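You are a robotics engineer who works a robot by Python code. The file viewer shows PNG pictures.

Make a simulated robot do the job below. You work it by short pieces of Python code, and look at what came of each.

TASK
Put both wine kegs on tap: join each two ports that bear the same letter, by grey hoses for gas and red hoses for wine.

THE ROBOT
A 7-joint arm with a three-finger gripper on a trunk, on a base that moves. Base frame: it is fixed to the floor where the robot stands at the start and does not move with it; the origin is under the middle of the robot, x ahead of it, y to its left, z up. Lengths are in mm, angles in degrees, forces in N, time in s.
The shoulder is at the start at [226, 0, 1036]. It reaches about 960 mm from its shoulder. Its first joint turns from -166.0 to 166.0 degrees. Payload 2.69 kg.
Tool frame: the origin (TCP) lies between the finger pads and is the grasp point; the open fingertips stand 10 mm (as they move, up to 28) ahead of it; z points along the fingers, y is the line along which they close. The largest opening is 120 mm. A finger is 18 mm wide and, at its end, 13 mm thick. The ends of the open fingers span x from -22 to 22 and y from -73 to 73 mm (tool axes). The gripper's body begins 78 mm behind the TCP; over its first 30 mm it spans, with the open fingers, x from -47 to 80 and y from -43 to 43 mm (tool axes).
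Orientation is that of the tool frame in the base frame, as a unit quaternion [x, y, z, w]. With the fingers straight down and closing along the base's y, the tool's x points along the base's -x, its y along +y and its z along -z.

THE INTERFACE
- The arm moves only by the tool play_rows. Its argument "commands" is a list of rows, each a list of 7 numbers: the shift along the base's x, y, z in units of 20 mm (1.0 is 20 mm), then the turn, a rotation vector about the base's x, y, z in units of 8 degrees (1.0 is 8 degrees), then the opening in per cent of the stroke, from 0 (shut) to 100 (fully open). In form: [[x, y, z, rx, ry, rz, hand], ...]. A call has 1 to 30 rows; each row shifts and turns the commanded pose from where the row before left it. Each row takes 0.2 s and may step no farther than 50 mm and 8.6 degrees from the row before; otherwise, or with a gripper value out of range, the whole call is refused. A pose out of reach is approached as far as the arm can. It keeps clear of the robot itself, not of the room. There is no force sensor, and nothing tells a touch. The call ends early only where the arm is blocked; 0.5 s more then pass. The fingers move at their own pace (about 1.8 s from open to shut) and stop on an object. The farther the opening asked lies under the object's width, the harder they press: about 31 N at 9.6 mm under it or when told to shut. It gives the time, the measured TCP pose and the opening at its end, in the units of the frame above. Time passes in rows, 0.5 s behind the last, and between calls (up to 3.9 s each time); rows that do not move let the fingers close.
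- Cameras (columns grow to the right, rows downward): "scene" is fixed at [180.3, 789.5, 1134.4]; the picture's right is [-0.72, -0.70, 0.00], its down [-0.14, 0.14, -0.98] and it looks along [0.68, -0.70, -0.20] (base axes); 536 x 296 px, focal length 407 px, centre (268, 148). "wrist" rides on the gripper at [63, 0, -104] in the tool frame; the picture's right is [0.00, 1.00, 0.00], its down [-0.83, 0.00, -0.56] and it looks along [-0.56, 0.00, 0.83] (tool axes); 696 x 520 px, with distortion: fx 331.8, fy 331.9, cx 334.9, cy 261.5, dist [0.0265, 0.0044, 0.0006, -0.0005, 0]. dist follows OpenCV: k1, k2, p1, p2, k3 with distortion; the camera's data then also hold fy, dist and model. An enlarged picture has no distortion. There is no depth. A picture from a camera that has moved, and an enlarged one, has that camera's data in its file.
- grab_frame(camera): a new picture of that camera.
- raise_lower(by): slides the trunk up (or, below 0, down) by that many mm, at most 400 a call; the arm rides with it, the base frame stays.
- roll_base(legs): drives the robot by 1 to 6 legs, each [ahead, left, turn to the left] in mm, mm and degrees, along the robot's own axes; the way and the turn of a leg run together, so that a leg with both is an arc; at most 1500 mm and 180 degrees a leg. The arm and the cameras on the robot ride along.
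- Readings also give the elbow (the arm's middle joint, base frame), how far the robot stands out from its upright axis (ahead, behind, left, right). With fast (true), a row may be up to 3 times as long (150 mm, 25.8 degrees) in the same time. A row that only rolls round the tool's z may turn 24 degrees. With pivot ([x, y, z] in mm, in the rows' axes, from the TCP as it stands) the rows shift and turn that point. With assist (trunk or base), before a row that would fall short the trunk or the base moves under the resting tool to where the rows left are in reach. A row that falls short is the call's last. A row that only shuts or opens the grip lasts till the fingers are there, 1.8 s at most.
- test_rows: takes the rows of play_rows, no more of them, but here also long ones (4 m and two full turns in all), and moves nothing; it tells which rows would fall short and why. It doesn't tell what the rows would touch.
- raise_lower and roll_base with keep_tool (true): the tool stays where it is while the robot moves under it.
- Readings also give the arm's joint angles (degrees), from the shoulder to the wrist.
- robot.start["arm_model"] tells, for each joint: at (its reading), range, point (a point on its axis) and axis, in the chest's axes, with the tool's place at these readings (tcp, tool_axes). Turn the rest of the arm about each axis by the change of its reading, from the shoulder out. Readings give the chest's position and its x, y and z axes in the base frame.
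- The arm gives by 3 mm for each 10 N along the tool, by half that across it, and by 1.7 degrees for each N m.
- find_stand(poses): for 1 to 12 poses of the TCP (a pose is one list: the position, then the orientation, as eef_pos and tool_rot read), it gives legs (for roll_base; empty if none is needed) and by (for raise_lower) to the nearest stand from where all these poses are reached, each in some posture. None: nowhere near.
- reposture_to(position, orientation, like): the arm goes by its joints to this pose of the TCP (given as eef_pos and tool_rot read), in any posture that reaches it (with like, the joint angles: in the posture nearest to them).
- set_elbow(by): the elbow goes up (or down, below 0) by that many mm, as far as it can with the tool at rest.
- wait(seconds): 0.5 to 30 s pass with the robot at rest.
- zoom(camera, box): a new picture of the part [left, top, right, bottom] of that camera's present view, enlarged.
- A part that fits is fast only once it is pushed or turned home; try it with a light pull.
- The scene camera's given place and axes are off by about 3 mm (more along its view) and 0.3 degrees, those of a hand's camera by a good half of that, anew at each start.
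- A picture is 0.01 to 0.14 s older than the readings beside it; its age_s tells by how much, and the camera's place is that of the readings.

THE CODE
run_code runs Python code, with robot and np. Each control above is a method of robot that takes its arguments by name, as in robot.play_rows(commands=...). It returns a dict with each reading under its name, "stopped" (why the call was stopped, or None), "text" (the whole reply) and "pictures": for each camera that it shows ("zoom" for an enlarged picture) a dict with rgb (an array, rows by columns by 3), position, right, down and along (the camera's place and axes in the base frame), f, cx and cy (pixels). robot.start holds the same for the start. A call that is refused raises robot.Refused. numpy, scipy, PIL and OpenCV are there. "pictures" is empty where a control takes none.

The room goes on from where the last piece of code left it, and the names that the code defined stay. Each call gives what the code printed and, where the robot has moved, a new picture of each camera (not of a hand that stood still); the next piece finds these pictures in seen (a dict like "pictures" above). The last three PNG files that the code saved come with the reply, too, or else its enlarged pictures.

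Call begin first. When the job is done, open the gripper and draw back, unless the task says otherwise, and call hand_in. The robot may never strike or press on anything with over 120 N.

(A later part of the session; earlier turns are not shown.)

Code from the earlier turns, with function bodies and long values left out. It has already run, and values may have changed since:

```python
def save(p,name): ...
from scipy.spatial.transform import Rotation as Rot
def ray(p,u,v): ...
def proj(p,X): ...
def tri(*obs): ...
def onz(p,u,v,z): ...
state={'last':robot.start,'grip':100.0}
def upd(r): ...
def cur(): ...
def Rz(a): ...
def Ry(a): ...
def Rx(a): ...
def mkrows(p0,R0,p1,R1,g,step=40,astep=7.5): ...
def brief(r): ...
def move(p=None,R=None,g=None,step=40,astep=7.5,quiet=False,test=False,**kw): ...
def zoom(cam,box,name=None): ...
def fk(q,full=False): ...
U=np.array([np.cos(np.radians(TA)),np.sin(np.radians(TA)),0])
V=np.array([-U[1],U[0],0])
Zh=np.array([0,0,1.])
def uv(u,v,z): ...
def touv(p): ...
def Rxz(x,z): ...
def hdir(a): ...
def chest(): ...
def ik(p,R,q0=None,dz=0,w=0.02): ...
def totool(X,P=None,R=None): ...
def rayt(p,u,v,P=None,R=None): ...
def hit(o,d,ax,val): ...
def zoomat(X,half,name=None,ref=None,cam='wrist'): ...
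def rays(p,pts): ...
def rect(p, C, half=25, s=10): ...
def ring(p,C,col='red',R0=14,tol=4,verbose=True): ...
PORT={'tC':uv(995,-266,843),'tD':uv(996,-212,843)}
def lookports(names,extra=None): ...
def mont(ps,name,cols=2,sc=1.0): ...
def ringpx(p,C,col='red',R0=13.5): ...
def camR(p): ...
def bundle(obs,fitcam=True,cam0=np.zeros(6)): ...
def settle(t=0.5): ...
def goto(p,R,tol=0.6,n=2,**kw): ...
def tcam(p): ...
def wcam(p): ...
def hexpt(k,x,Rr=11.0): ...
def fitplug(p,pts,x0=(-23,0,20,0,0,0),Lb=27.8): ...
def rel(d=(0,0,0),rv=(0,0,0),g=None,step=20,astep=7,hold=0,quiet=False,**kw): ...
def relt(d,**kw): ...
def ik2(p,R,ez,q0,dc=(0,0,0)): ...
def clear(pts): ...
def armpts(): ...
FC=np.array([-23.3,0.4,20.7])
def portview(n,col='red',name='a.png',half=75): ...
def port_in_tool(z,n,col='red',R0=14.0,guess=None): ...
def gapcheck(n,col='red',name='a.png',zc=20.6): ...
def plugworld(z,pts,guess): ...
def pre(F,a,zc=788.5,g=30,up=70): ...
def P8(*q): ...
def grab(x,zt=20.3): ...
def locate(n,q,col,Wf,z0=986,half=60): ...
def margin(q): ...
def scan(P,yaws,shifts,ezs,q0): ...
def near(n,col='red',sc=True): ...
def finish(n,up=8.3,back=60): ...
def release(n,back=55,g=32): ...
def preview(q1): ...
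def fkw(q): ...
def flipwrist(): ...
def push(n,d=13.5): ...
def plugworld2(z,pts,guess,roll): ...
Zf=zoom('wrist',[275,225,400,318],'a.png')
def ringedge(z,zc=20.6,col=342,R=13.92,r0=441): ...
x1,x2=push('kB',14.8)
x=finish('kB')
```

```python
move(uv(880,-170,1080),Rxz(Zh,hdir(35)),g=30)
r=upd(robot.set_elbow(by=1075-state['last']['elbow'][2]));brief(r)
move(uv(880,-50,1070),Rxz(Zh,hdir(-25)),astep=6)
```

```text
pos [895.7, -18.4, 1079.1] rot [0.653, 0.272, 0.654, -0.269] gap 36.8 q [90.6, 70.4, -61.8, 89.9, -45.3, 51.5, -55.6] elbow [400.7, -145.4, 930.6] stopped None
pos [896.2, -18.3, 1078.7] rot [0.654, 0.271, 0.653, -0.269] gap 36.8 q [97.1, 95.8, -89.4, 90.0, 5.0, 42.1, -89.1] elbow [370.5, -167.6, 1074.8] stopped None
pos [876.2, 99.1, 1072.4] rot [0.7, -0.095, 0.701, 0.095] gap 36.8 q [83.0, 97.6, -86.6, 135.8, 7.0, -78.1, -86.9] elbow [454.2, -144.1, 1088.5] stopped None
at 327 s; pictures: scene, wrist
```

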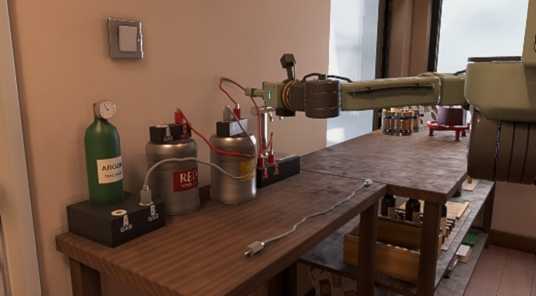

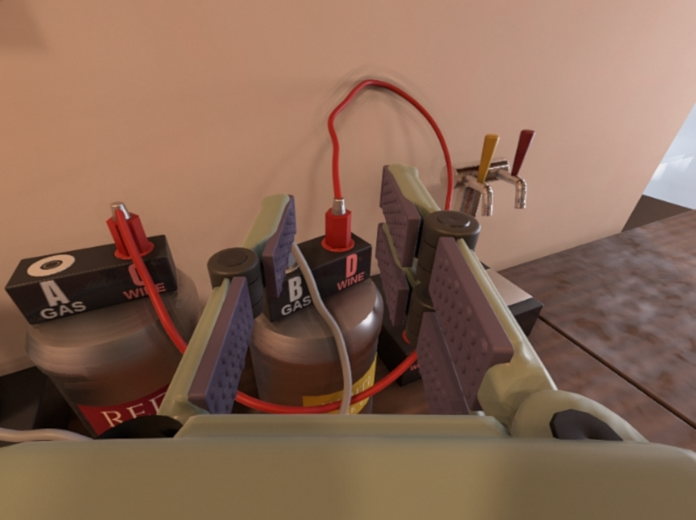

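```python
r=upd(robot.roll_base(legs=[[0,150,0]]));print(touv(chest()[0]),r['robot x, y, heading'],r['stopped'],touv(cur()[0]))
move(uv(790,160,1020),Rxz(Rz(-30).apply(U+Zh),Rz(-30).apply(U-Zh)))
E=uv(745,172,789)
r=move(E*[1,1,0]+[0,0,915]+uv(0,-15,0),Rxz(hdir(-88),-Zh));settle()
Wa=robot.grab_frame(camera='wrist')['pictures']['wrist']
Za=zoomat(E,70,'a.png',Wa)
```

```text
[ 242.76  282.1  1036.4 ] [68.2, 298.4, 9.8] None [ 880.22   99.13 1072.3 ]
pos [750.5, 290.9, 1021.7] rot [0.908, -0.163, 0.38, 0.067] gap 36.8 q [77.9, 102.1, -66.2, 135.4, 70.0, -96.4, -93.8] elbow [449.1, 23.6, 1124.7] stopped None
pos [709.7, 282.1, 914.0] rot [0.775, -0.632, -0.003, -0.002] gap 36.8 q [76.5, 97.7, -77.3, 116.8, 103.0, -97.5, -49.8] elbow [459.5, 22.6, 1093.9] stopped None
at 335 s; pictures: scene, wrist, a.png
```

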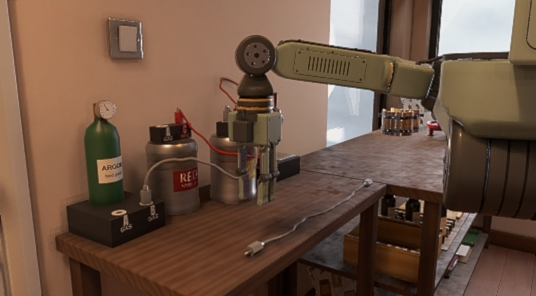

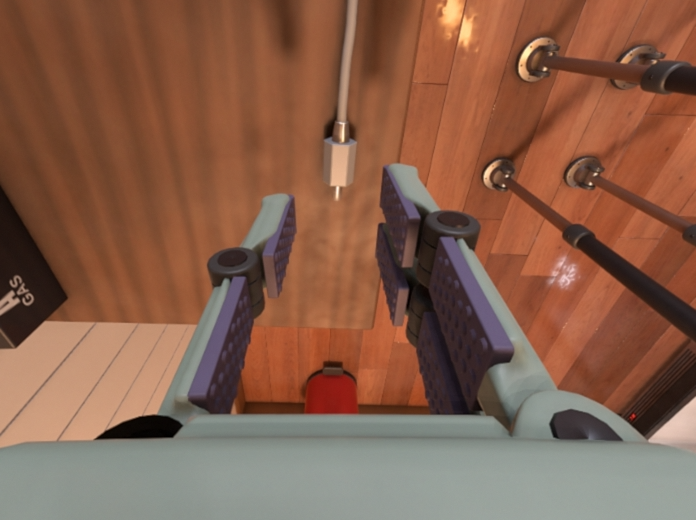

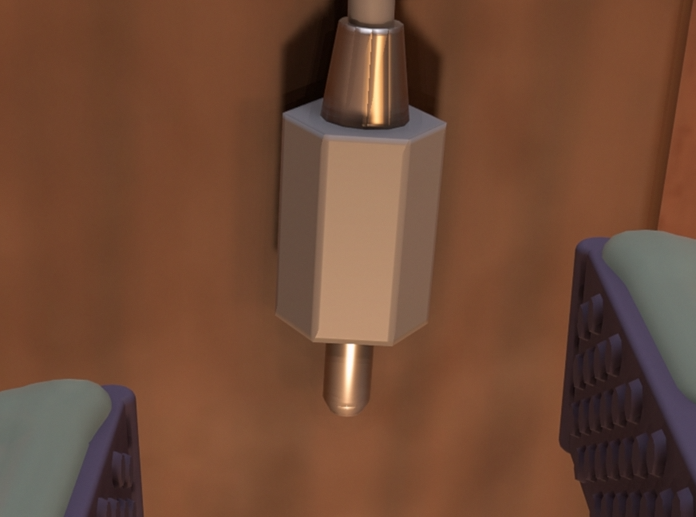

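```python
F,F2,a=plugworld(Za,P8((446,124),(408,142),(325,137),(283,114),(428,323),(391,345),(314,340),(276,315)),E)
Zb=pre(F2,a)
```

```text
front centre [-20.81   1.93 126.08] rot [0.18 0.3  3.05] rms 0.6508561350196672
front [744.53 180.15 788.35] heading to hose -91.17797101330669 pitch -0.06094211776900692 roll -0.07326730338910668
 at known height [744.53 180.09 788.51]
pos [703.8, 282.0, 816.7] rot [0.756, -0.655, 0.002, -0.001] gap 36.8 q [77.5, 91.2, -88.5, 120.8, 91.6, -90.7, -45.1] elbow [457.5, 16.8, 1044.2] stopped None
at 339 s; pictures: scene, wrist, a.png
```

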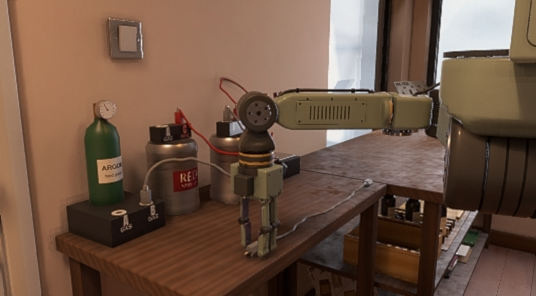

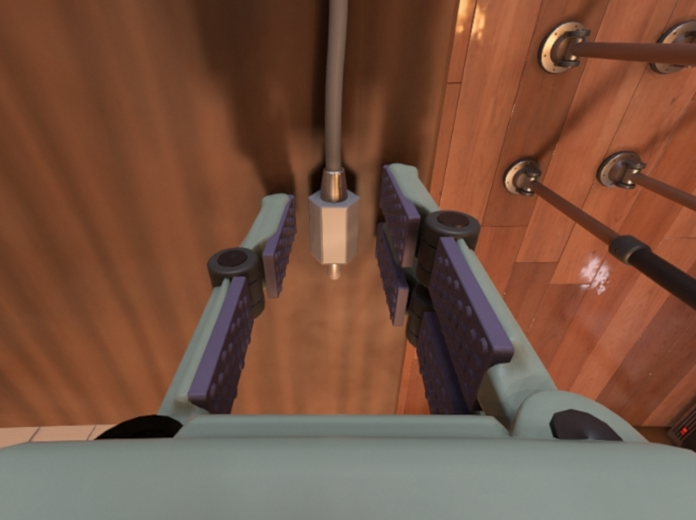

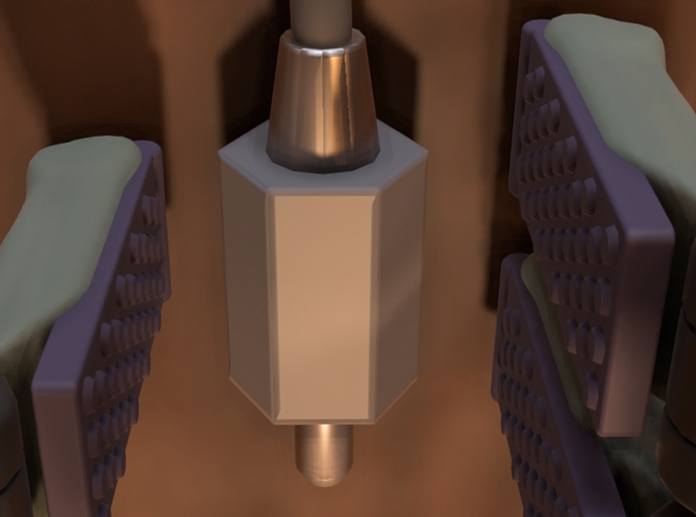

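```python
x=fitplug(Zb,P8((428,153),(378,190),(268,190),(218,152),(418,378),(372,423),(276,423),(229,378)))
x[2]=min(x[2],29.3)
Zc=grab(x)
```

```text
front centre [-20.47  -0.78  29.36] rot [-0.06 -0.59 -0.33] rms 0.7226338378983105
shift [ 2.53 -1.08  9.  ]
at [744.56 155.64 808.9 ] gap 21.5 stopped None
at [744.43 153.73 832.3 ] gap 21.5 stopped None
at 343 s; pictures: scene, wrist, a.png
```

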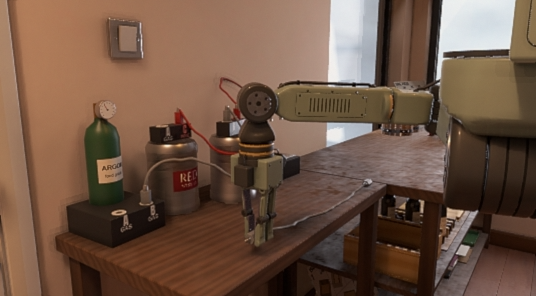

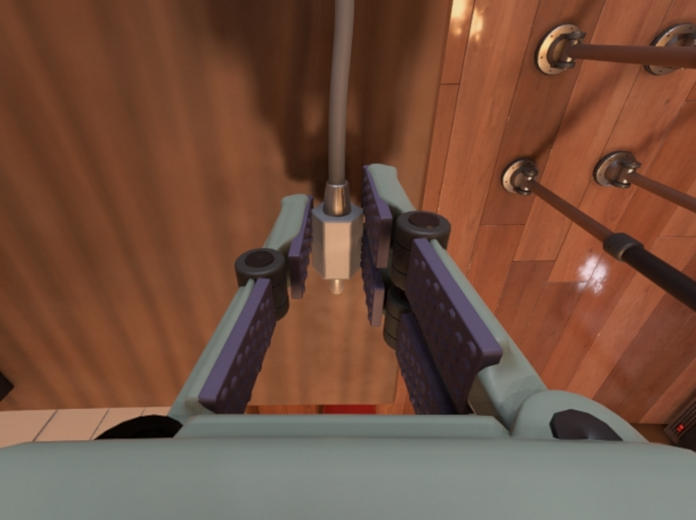

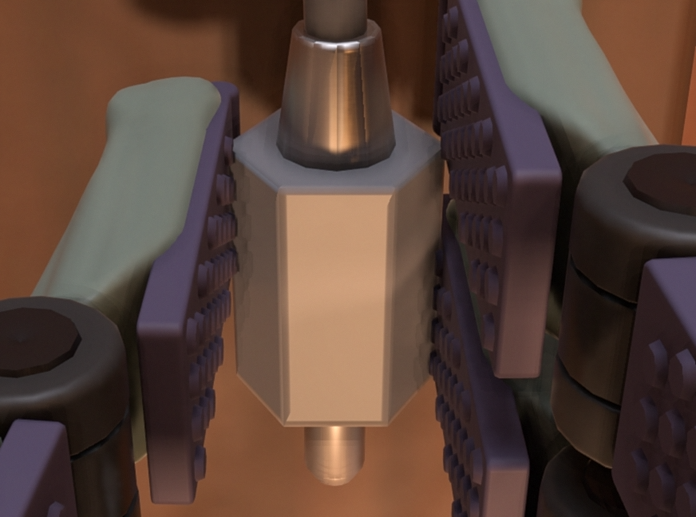

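```python
pf=fitplug(Zc,P8((445,144),(394,188),(280,187),(233,144),(434,377),(386,426),(285,426),(237,377)))
move(uv(830,240,870),step=15,quiet=True)
RI=Rxz(Zh,hdir(-30))
move(uv(915,290,925),RI,test=True)
r=move(uv(915,290,925),RI,step=15,astep=5);settle();print(touv(np.array(r['elbow'])),clear(armpts()))
Sx=zoom('scene',[80,70,380,290],'c.png')
```

```text
front centre [-22.97   0.59  20.77] rot [-0.61 -1.82 -0.12] rms 1.564072118981141
every row is in reach
pos [851.5, 441.4, 924.1] rot [0.696, -0.124, 0.696, 0.126] gap 21.5 q [29.8, 112.1, -124.5, 123.1, 19.4, -109.3, -47.0] elbow [621.7, 246.1, 1152.6] stopped None
[ 654.52  136.69 1152.6 ] 144
at 351 s; pictures: scene, wrist, c.png
```

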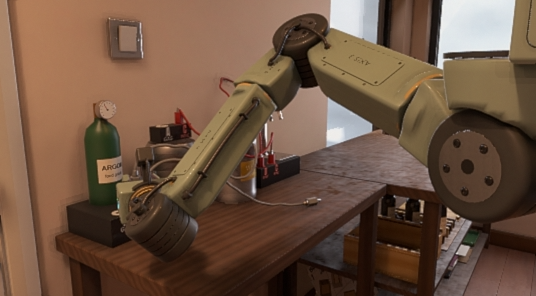

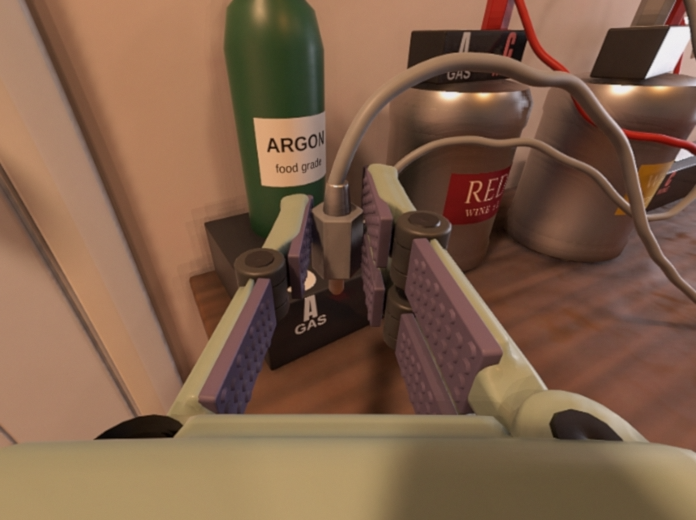

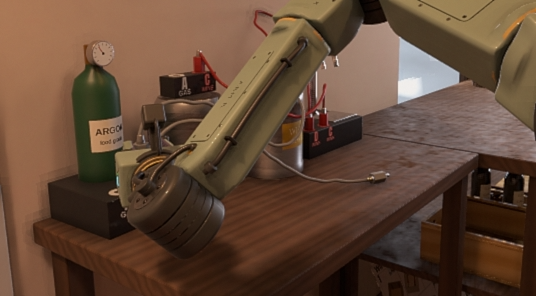

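```python
PORT['gA'][2]=839.5
tgt=PORT['gA']+[0,0,45]-RI.apply(FC)
move(tgt+[0,0,12],RI,step=12,astep=4,quiet=True)
r=move(tgt,RI,step=10);settle();print(touv(np.array(r['elbow'])),clear(armpts()))
Ze=zoom('wrist',[255,175,425,302],'b.png')
Zd=portview('gA')
C,px=port_in_tool(Zd,'gA','white',R0=13.92)
```

```text
pos [926.1, 448.2, 907.7] rot [0.696, -0.124, 0.696, 0.124] gap 21.5 q [29.2, 107.1, -124.1, 109.1, 14.8, -99.6, -52.3] elbow [630.3, 248.0, 1123.7] stopped None
[ 663.31  137.1  1123.7 ] 129
ring [1007.48  268.64  839.5 ] R 13.83 n 83 res 0.04
tool (by height) [-67.78   3.92  23.41] (by size) [-68.61   3.95  24.22] px [368.5  255.34]
at 354 s; pictures: scene, wrist, b.png, a.png
```

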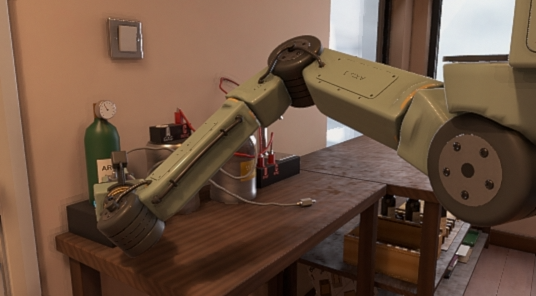

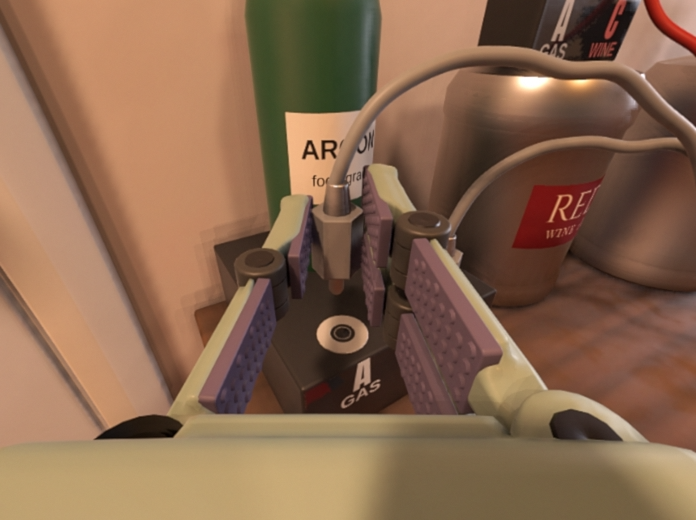

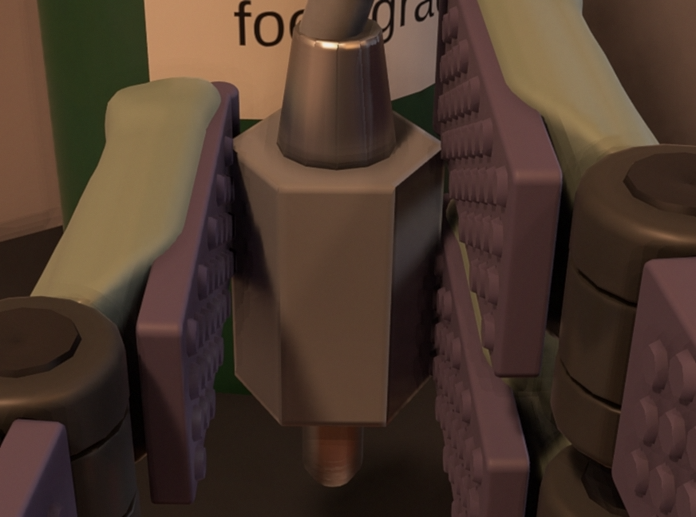

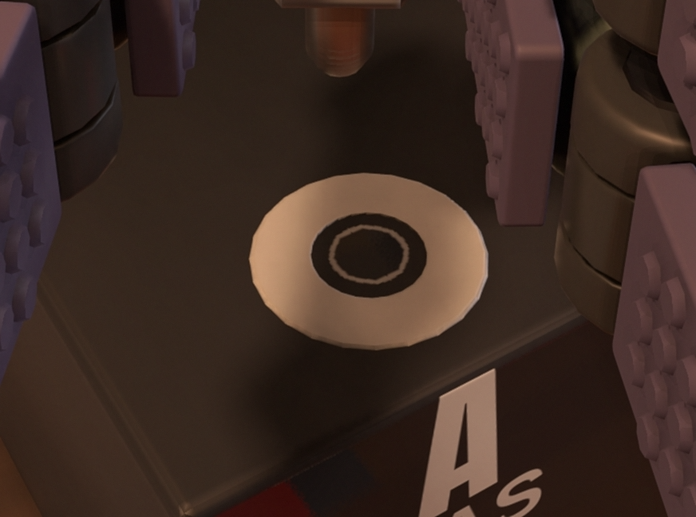

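```python
relt([-25.3,3.55,3.5],step=6,hold=1)
X=near('gA','white',sc=False);print(clear(armpts()))
```

```text
at [990.4  278.18 883.3 ] gap 21.5 stopped None
ring [1007.23  267.69  838.48] R 13.95 n 68 res 0.046
port in tool [-43.11   0.07  20.58] world [1007.04  267.8   838.68]
102
at 356 s; pictures: scene, wrist, a.png
```

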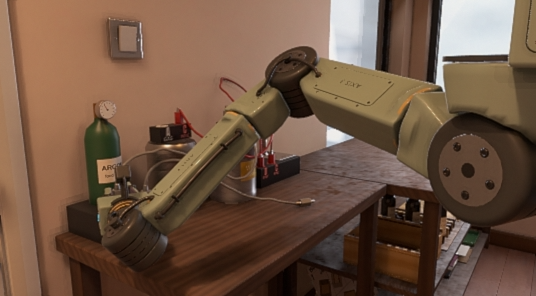

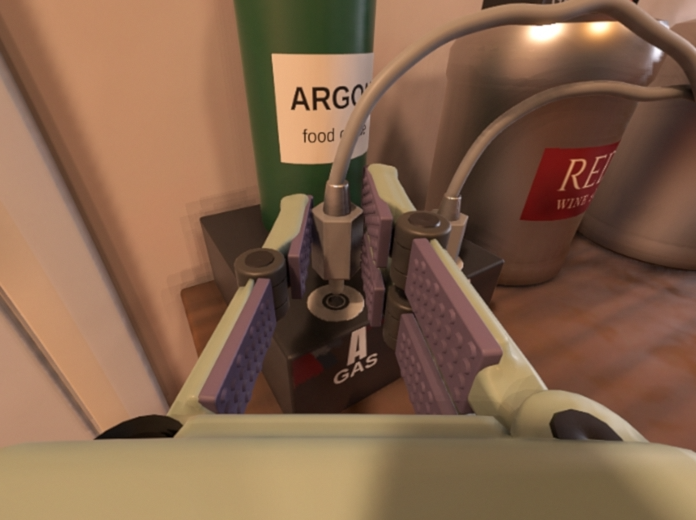

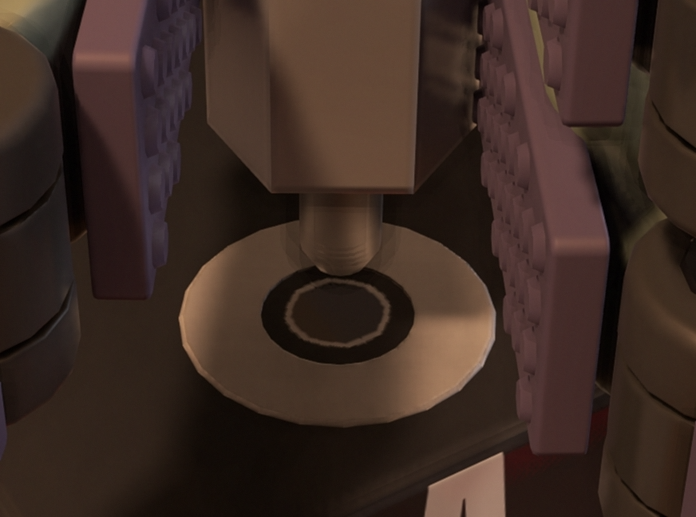

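```python
relt([-11,-0.25,0],step=3,hold=1)
Zf=zoom('wrist',[275,225,400,318],'a.png');xx=ringedge(Zf,r0=410,zc=20.6)
```

```text
at [991.34 278.33 872.8 ] gap 21.5 stopped None
ring edge row 448 port x -33.55
at 359 s; pictures: scene, wrist, a.png
```

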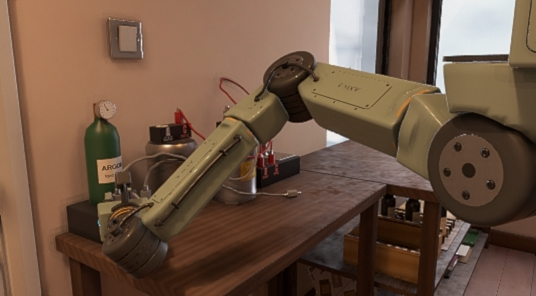

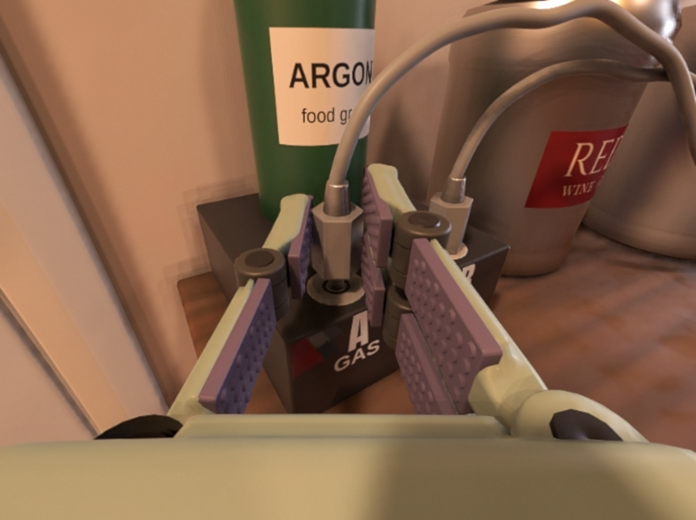

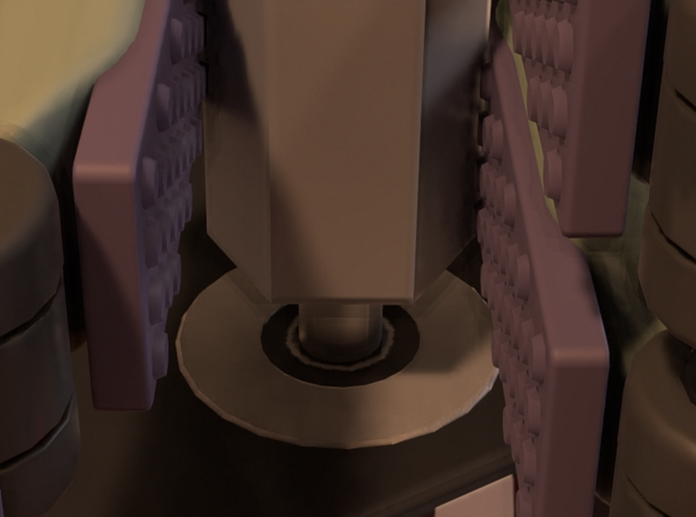

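```python
x1,x2=push('gA',14.4)
if x2>-24.0 and abs(x1-x2)<0.4:
    x=finish('gA')
    if x>x2-0.7: release('gA',g=30)
```

```text
ring edge row 453 port x -22.94
ring edge row 452 port x -22.84
pos [928.4, 443.2, 861.4] rot [0.692, -0.124, 0.7, 0.126] gap 21.5 q [27.7, 101.6, -128.1, 105.6, 10.3, -100.5, -50.0] elbow [639.4, 250.6, 1086.0] stopped None
at [990.57 278.56 861.6 ] gap 21.5 stopped None
ring edge row 454 port x -23.03
pos [928.7, 443.1, 861.6] rot [0.696, -0.123, 0.696, 0.124] gap 21.5 q [28.0, 102.0, -127.7, 106.1, 10.8, -100.1, -50.2] elbow [637.6, 249.1, 1088.4] stopped None
at [941.02 304.88 865.1 ] gap 36.4 stopped None
at 367 s; pictures: scene, wrist, c.png, b.png, a.png
```

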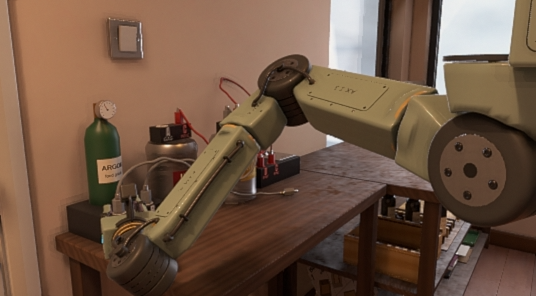

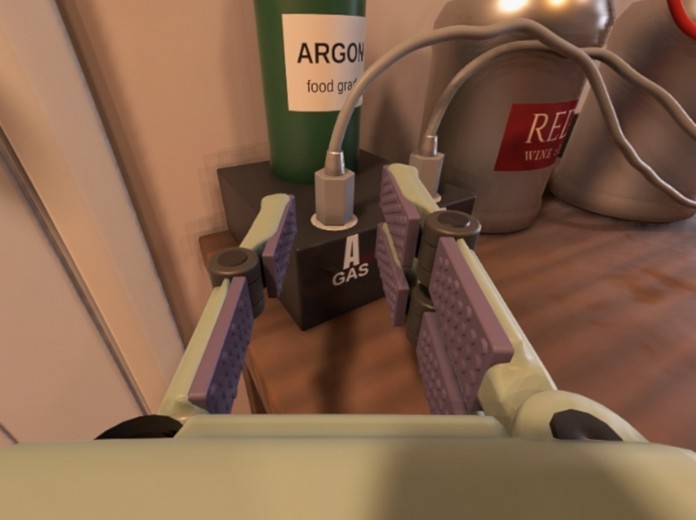

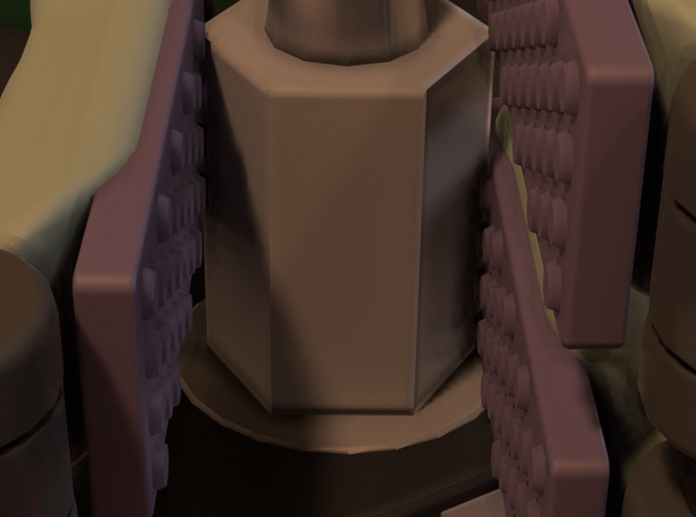

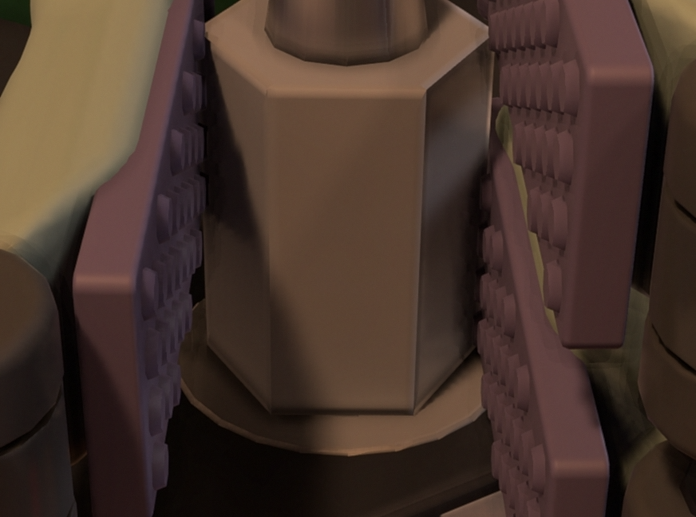

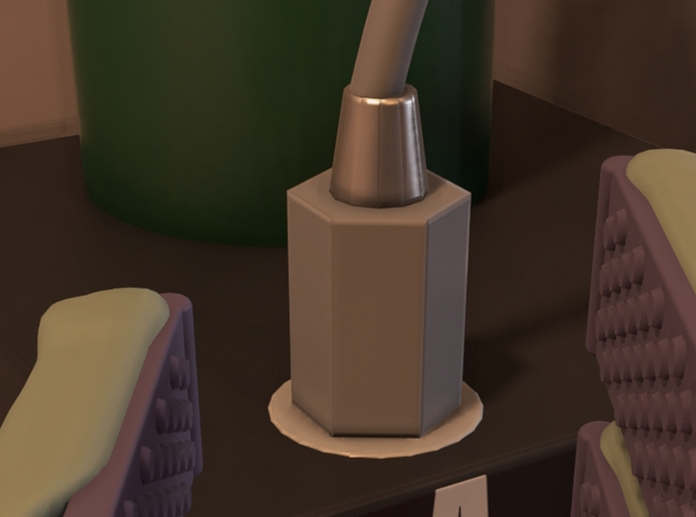

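```python
rel(uv(-40,20,80),step=20)
move(uv(880,230,1070),Rxz(Zh,hdir(-15)))
r=upd(robot.roll_base(legs=[[0,-200,0]]));print(touv(chest()[0]),r['robot x, y, heading'],r['stopped'],touv(cur()[0]))
move(uv(870,-100,1070),Rxz(Zh,hdir(-10)))
move(uv(880,-200,1040),Rxz(Zh,hdir(35)),astep=6)
Sx=zoom('scene',[110,100,330,222],'c.png')
```

```text
at [903.91 325.6  945.9 ] gap 36.4 stopped None
pos [825.0, 376.0, 1071.8] rot [0.706, -0.034, 0.706, 0.033] gap 36.4 q [69.3, 106.0, -88.2, 140.5, 10.8, -85.4, -78.7] elbow [494.8, 54.6, 1134.8] stopped None
[ 243.53   79.2  1034.7 ] [98.7, 99.6, 9.7] None [ 878.11   29.37 1071.  ]
pos [873.2, 49.3, 1070.9] rot [0.709, -0.002, 0.705, 0.001] gap 36.4 q [94.6, 102.1, -87.7, 137.3, 4.6, -52.5, -80.9] elbow [391.4, -210.7, 1110.0] stopped None
pos [903.4, -46.7, 1039.5] rot [0.653, 0.27, 0.653, -0.274] gap 36.4 q [97.4, 87.5, -87.0, 94.5, -6.1, 38.5, -84.8] elbow [374.5, -220.6, 1020.1] stopped None
at 376 s; pictures: scene, wrist, c.png
```

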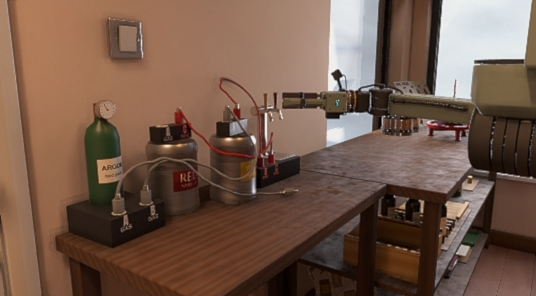

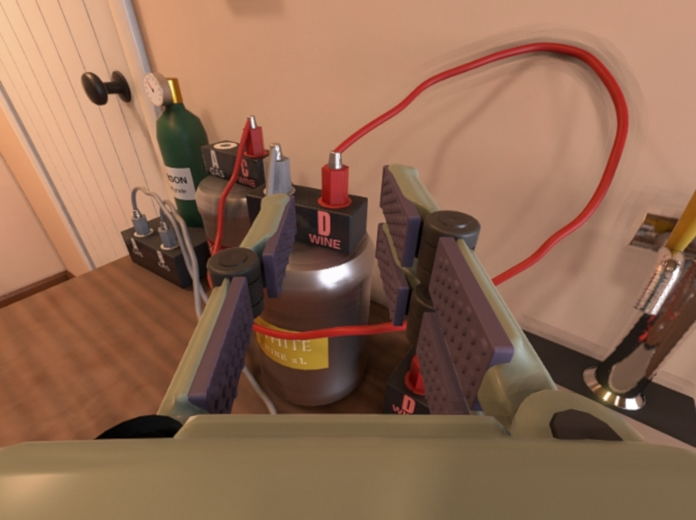

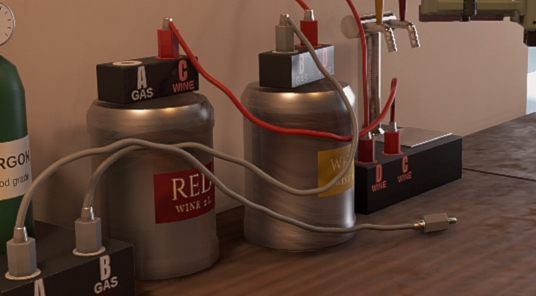

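```python
E=onz(seen['scene'],289,191.5,789);print(touv(E))
r=move(uv(E@U-15,E@V+40,1010),Rxz(V,-Zh),astep=6);settle()
Wa=robot.grab_frame(camera='wrist')['pictures']['wrist'];Sa=robot.grab_frame(camera='scene')['pictures']['scene']
Za=zoomat(E,58,'a.png',Wa)
```

```text
[ 884.3  -189.78  789.  ]
pos [881.0, -1.1, 1010.7] rot [0.644, 0.765, 0.004, -0.001] gap 36.4 q [64.7, 114.0, -87.4, 76.0, -66.9, 97.7, -76.7] elbow [541.7, -112.8, 1181.2] stopped None
at 381 s; pictures: scene, wrist, a.png
```

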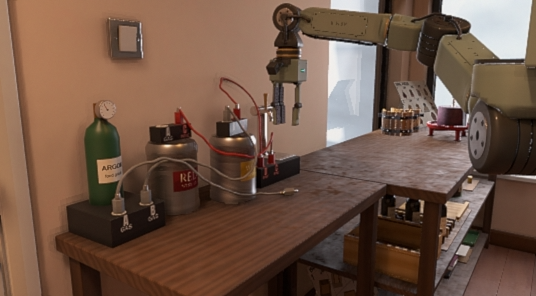

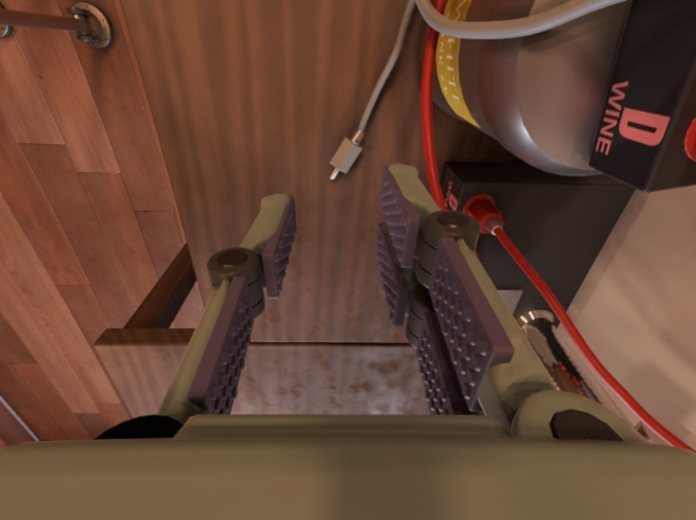

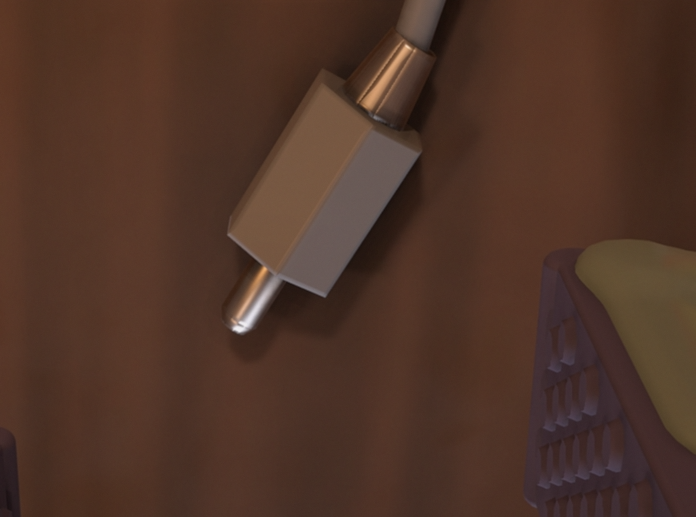

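```python
t=tcam(Za);w=wcam(Za);Rw=camR(w)@camR(t).T;Pw=w['position']-Rw@t['position'];g=Rw.T@(E-Pw)
x=fitplug(Za,{(0,'r'):(423,151),(1,'r'):(374,124),(2,'r'):(323,81),(3,'r'):(322,68),(0,'f'):(326,296),(1,'f'):(277,274),(2,'f'):(228,233)},(g[0]-14,g[1],g[2],-20,0,35))
F=Pw+Rw@x[:3];a=(Rw@Rot.from_rotvec(x[3:],degrees=True).as_matrix())[:,0];print(touv(F),np.degrees(np.arctan2(a@V,a@U)),a[2])
for q in [(432,30),(427,90),(430,150),(440,200)]: print('C',touv(onz(wcam(Wa),*q,925)))
for q in [(422,0),(440,25),(500,30)]: print('B',touv(onz(wcam(Wa),*q,900)),touv(onz(wcam(Wa),*q,940)))
for q in [(437,60),(450,105)]: print('keg',touv(onz(wcam(Wa),*q,850)))
```

```text
front centre [-40.64   3.42 222.18] rot [-31.16 -10.39  31.07] rms 0.3612922593285356
[ 872.08 -188.42  789.28] 57.75418740727501 -0.015464876842257955
C [912.72 -82.08 925.  ]
C [ 914.55 -106.78  925.  ]
C [ 921.18 -136.69  925.  ]
C [ 932.35 -166.67  925.  ]
B [911.56 -69.36 900.  ] [903.12 -72.46 940.  ]
B [922.66 -79.45 900.  ] [912.16 -80.69 940.  ]
B [954.69 -81.75 900.  ] [938.26 -82.56 940.  ]
keg [937.41 -96.89 850.  ]
keg [ 951.99 -124.56  850.  ]
at 381 s; pictures: none, as the robot has not moved
```

```python
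Cn=F+14*a;Rp=Rxz(hdir(92),-Zh)
move(Cn*[1,1,0]+[0,0,930]+uv(-15,0,0),Rp,g=46,quiet=True);settle()
move(Cn*[1,1,0]+[0,0,850]+uv(-3,0,0),Rp,step=15,quiet=True);settle()
r=move(Cn*[1,1,0]+[0,0,817],Rp,step=8);settle()
Zb=zoom('wrist',[235,140,445,297],'a.png')
Sx=zoom('scene',[200,100,340,205],'c.png')
```

```text
pos [895.3, -24.0, 817.9] rot [0.626, 0.78, 0.002, 0.001] gap 55.4 q [65.7, 99.4, -98.4, 81.1, -79.4, 83.0, -78.5] elbow [553.9, -139.9, 1087.6] stopped None
at 387 s; pictures: scene, wrist, a.png, c.png
```

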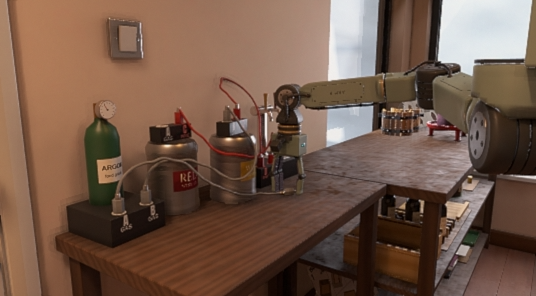

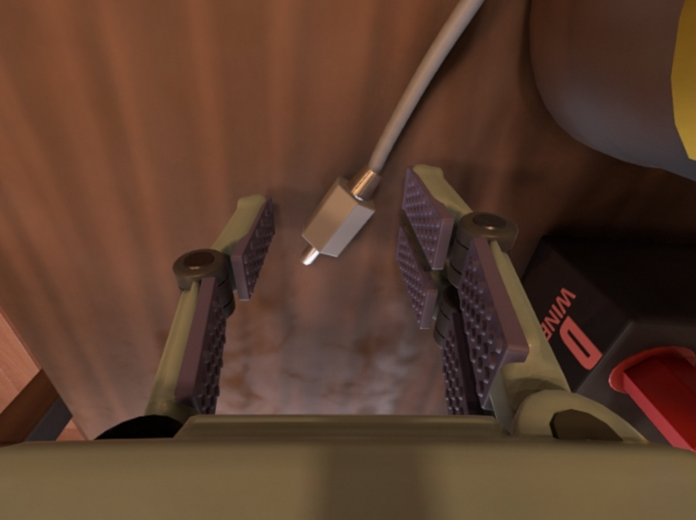

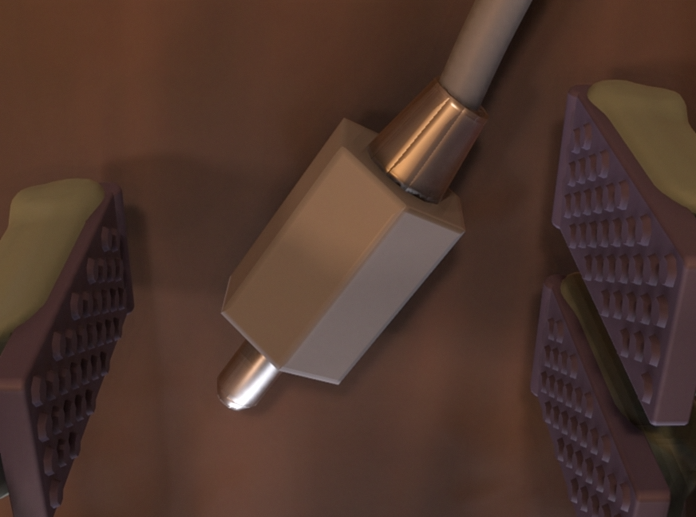

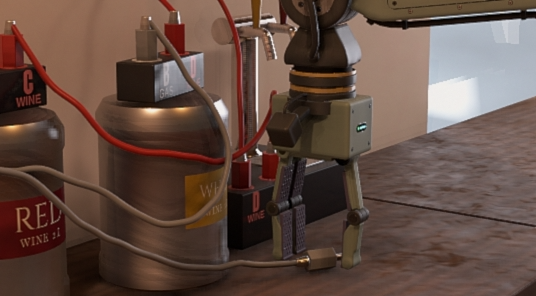

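```python
relt([7,0,8.3],step=4,hold=1)
for g in (36,30,24,19): rel(g=g,hold=0,quiet=True)
rel(g=0,hold=3)
Zc=zoom('wrist',[255,175,425,302],'a.png')
```

```text
at [ 878.17 -169.45  810.1 ] gap 55.4 stopped None
at [ 878.17 -169.45  810.2 ] gap 23.0 stopped None
at 392 s; pictures: scene, wrist, a.png
```

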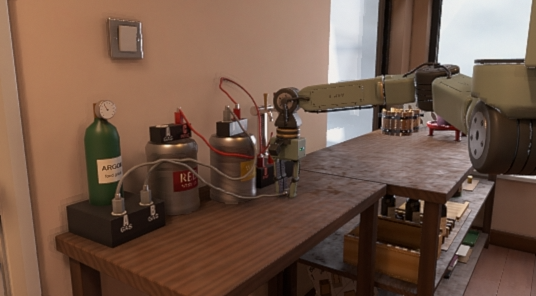

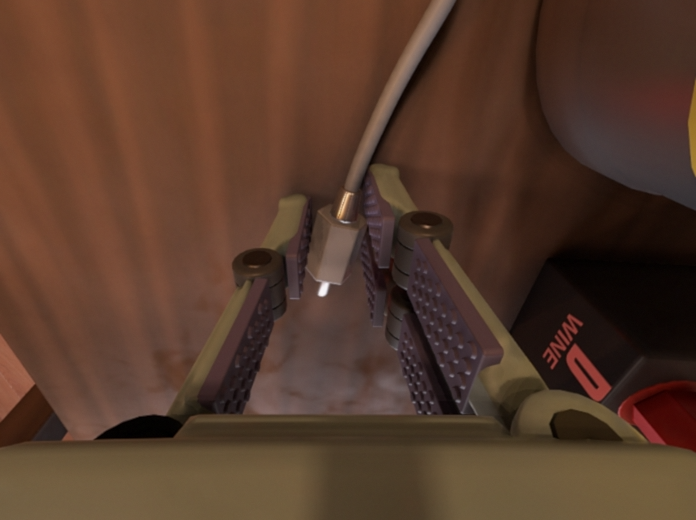

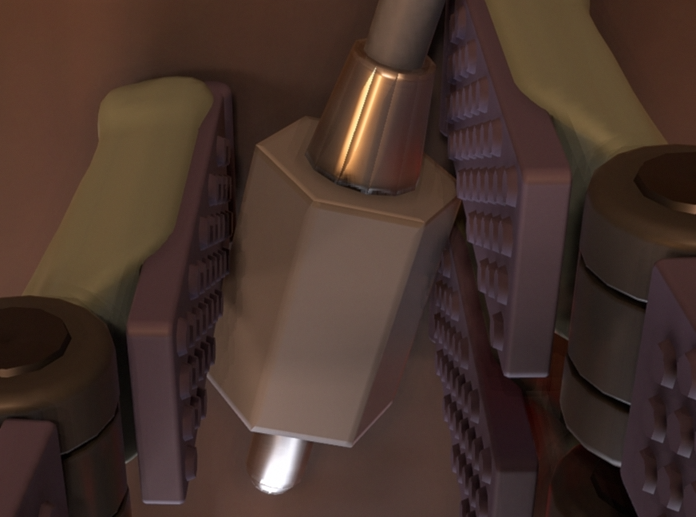

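```python
rel([0,0,5],step=3,quiet=True)
rel(uv(-75,15,0),rv=[0,0,6],step=10,hold=1)
rel([0,0,-4.8],step=2,hold=2)
rel(g=38,hold=3)
rel([0,0,9],step=4,hold=2)
Zb=zoom('wrist',[245,150,435,292],'a.png')
```

```text
at [ 802.8  -153.99  812.5 ] gap 23.0 stopped None
at [ 803.52 -154.52  808.6 ] gap 23.0 stopped None
at [ 803.52 -154.52  808.7 ] gap 45.8 stopped None
at [ 802.49 -153.43  816.7 ] gap 45.8 stopped None
at 398 s; pictures: scene, wrist, a.png
```

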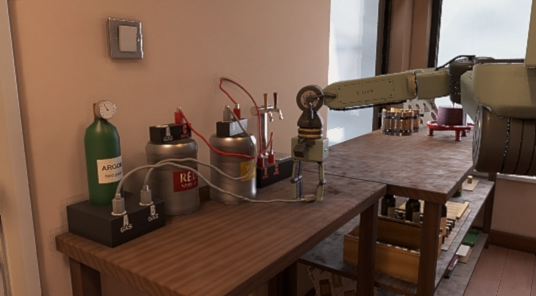

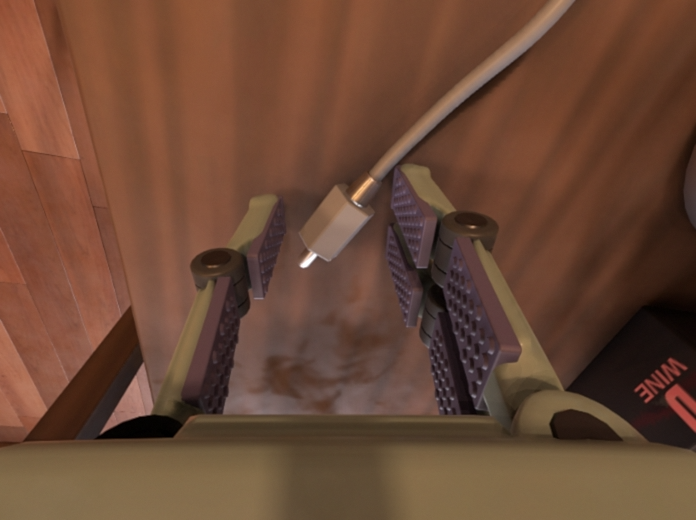

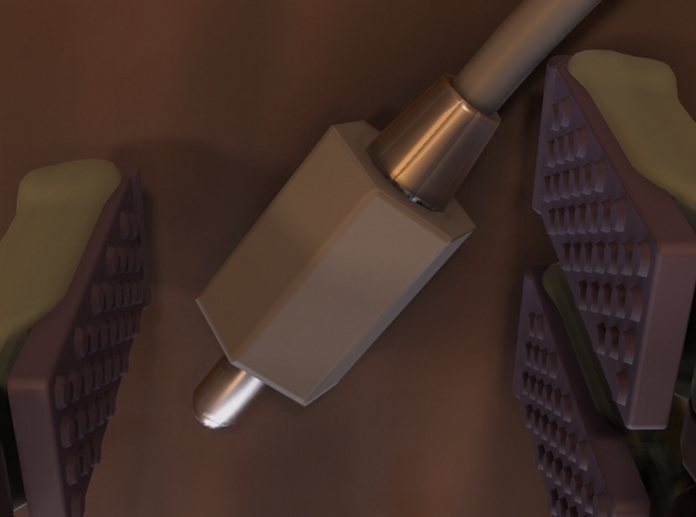

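```python
t=tcam(Zb);w=wcam(Zb);Rw=camR(w)@camR(t).T;Pw=w['position']-Rw@t['position']
x=fitplug(Zb,{(0,'r'):(475,229),(1,'r'):(452,241),(2,'r'):(380,187),(3,'r'):(331,126),(1,'f'):(305,405),(2,'f'):(234,363),(3,'f'):(196,301)},(-18,-7,28,10,0,36))
F=Pw+Rw@x[:3];a=(Rw@Rot.from_rotvec(x[3:],degrees=True).as_matrix())[:,0];print(touv(F),np.degrees(np.arctan2(a@V,a@U)),a[2])
rel([0,0,45],step=12,quiet=True)
Zb=pre(F,a,up=50)
```

```text
front centre [-15.8   -8.33  29.23] rot [ 4.35 -0.91 37.4 ] rms 0.9781383378223156
[ 795.9  -168.95  788.83] 61.01073912011831 -0.031713612308884434
pos [821.1, -9.1, 816.6] rot [0.814, 0.581, 0.0, 0.003] gap 35.6 q [74.9, 104.1, -99.7, 99.8, -77.8, 78.4, -38.7] elbow [501.9, -168.1, 1118.1] stopped None
at 404 s; pictures: scene, wrist, a.png
```

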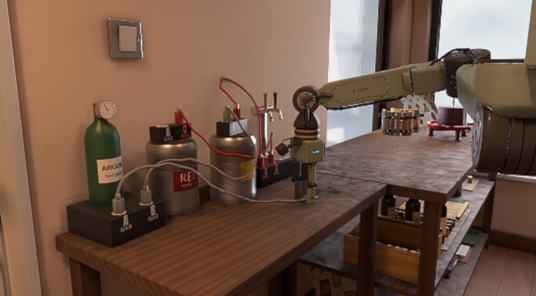

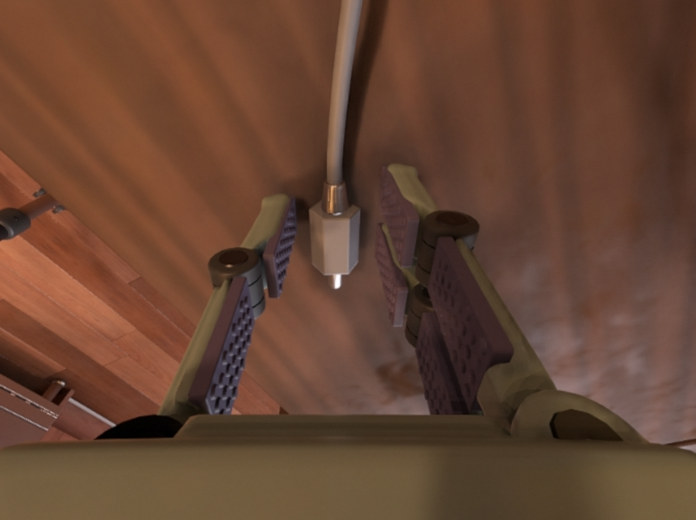

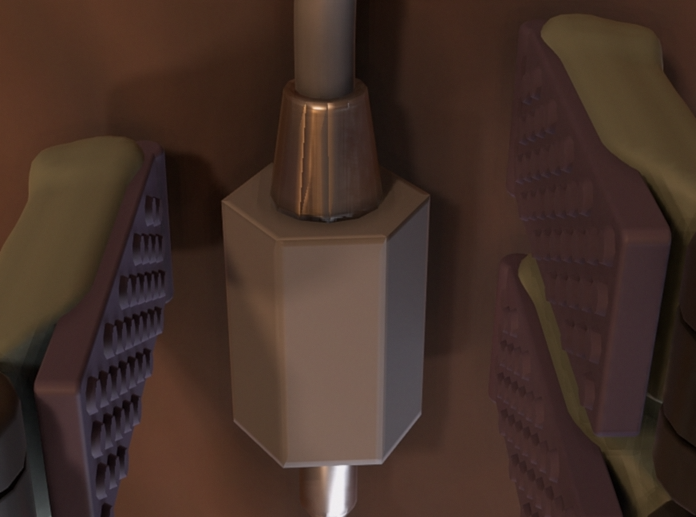

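```python
x=fitplug(Zb,P8((431,196),(387,236),(278,239),(222,201),(422,413),(382,463),(283,466),(233,421)))
x[2]=min(x[2],29.3)
Zc=grab(x)
```

```text
front centre [-24.62  -0.29  27.3 ] rot [ 3.24 -0.34 -0.48] rms 0.5145676142341439
shift [-1.62 -0.59  7.  ]
at [ 806.25 -149.92  808.6 ] gap 21.6 stopped None
at [ 808.71 -150.95  833.4 ] gap 21.6 stopped None
at 408 s; pictures: scene, wrist, a.png
```

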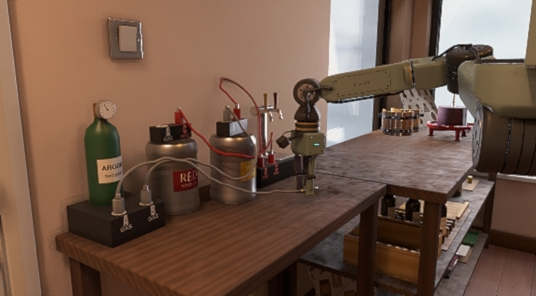

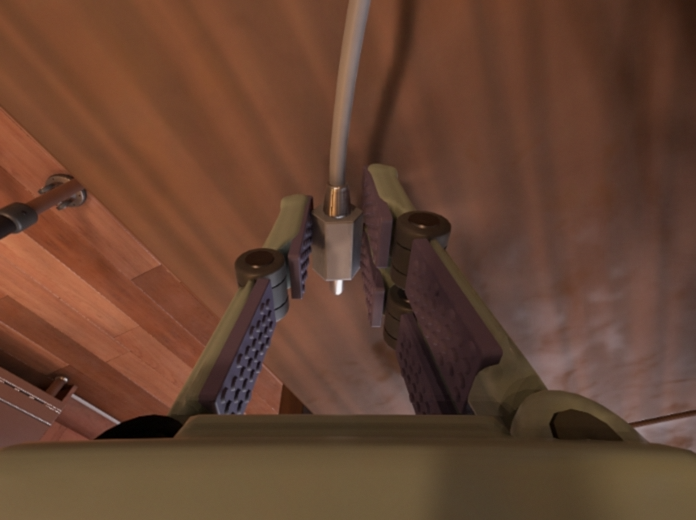

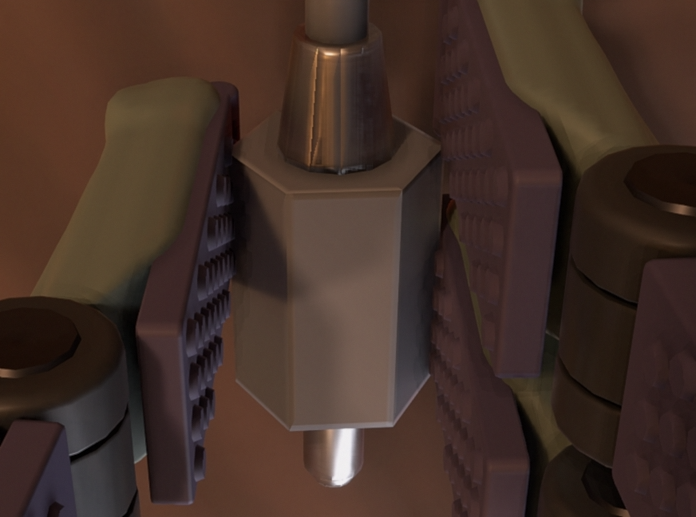

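```python
pf=fitplug(Zc,P8((444,146),(401,191),(287,192),(232,153),(432,376),(393,427),(291,429),(236,382)))
move(uv(745,-70,850),Rxz(hdir(55),-Zh),step=15,quiet=True)
move(uv(730,60,870),Rxz(hdir(35),-Zh),step=15);settle()
Sx=zoom('scene',[90,100,350,250],'c.png')
```

```text
front centre [-23.62   0.52  21.26] rot [ 3.64 -1.6   0.08] rms 1.1262039189602033
pos [706.7, 184.1, 868.8] rot [0.926, 0.378, -0.001, -0.003] gap 21.6 q [67.3, 109.5, -88.4, 125.4, -72.8, 80.0, 22.3] elbow [538.2, -131.4, 1157.1] stopped None
at 413 s; pictures: scene, wrist, c.png
```

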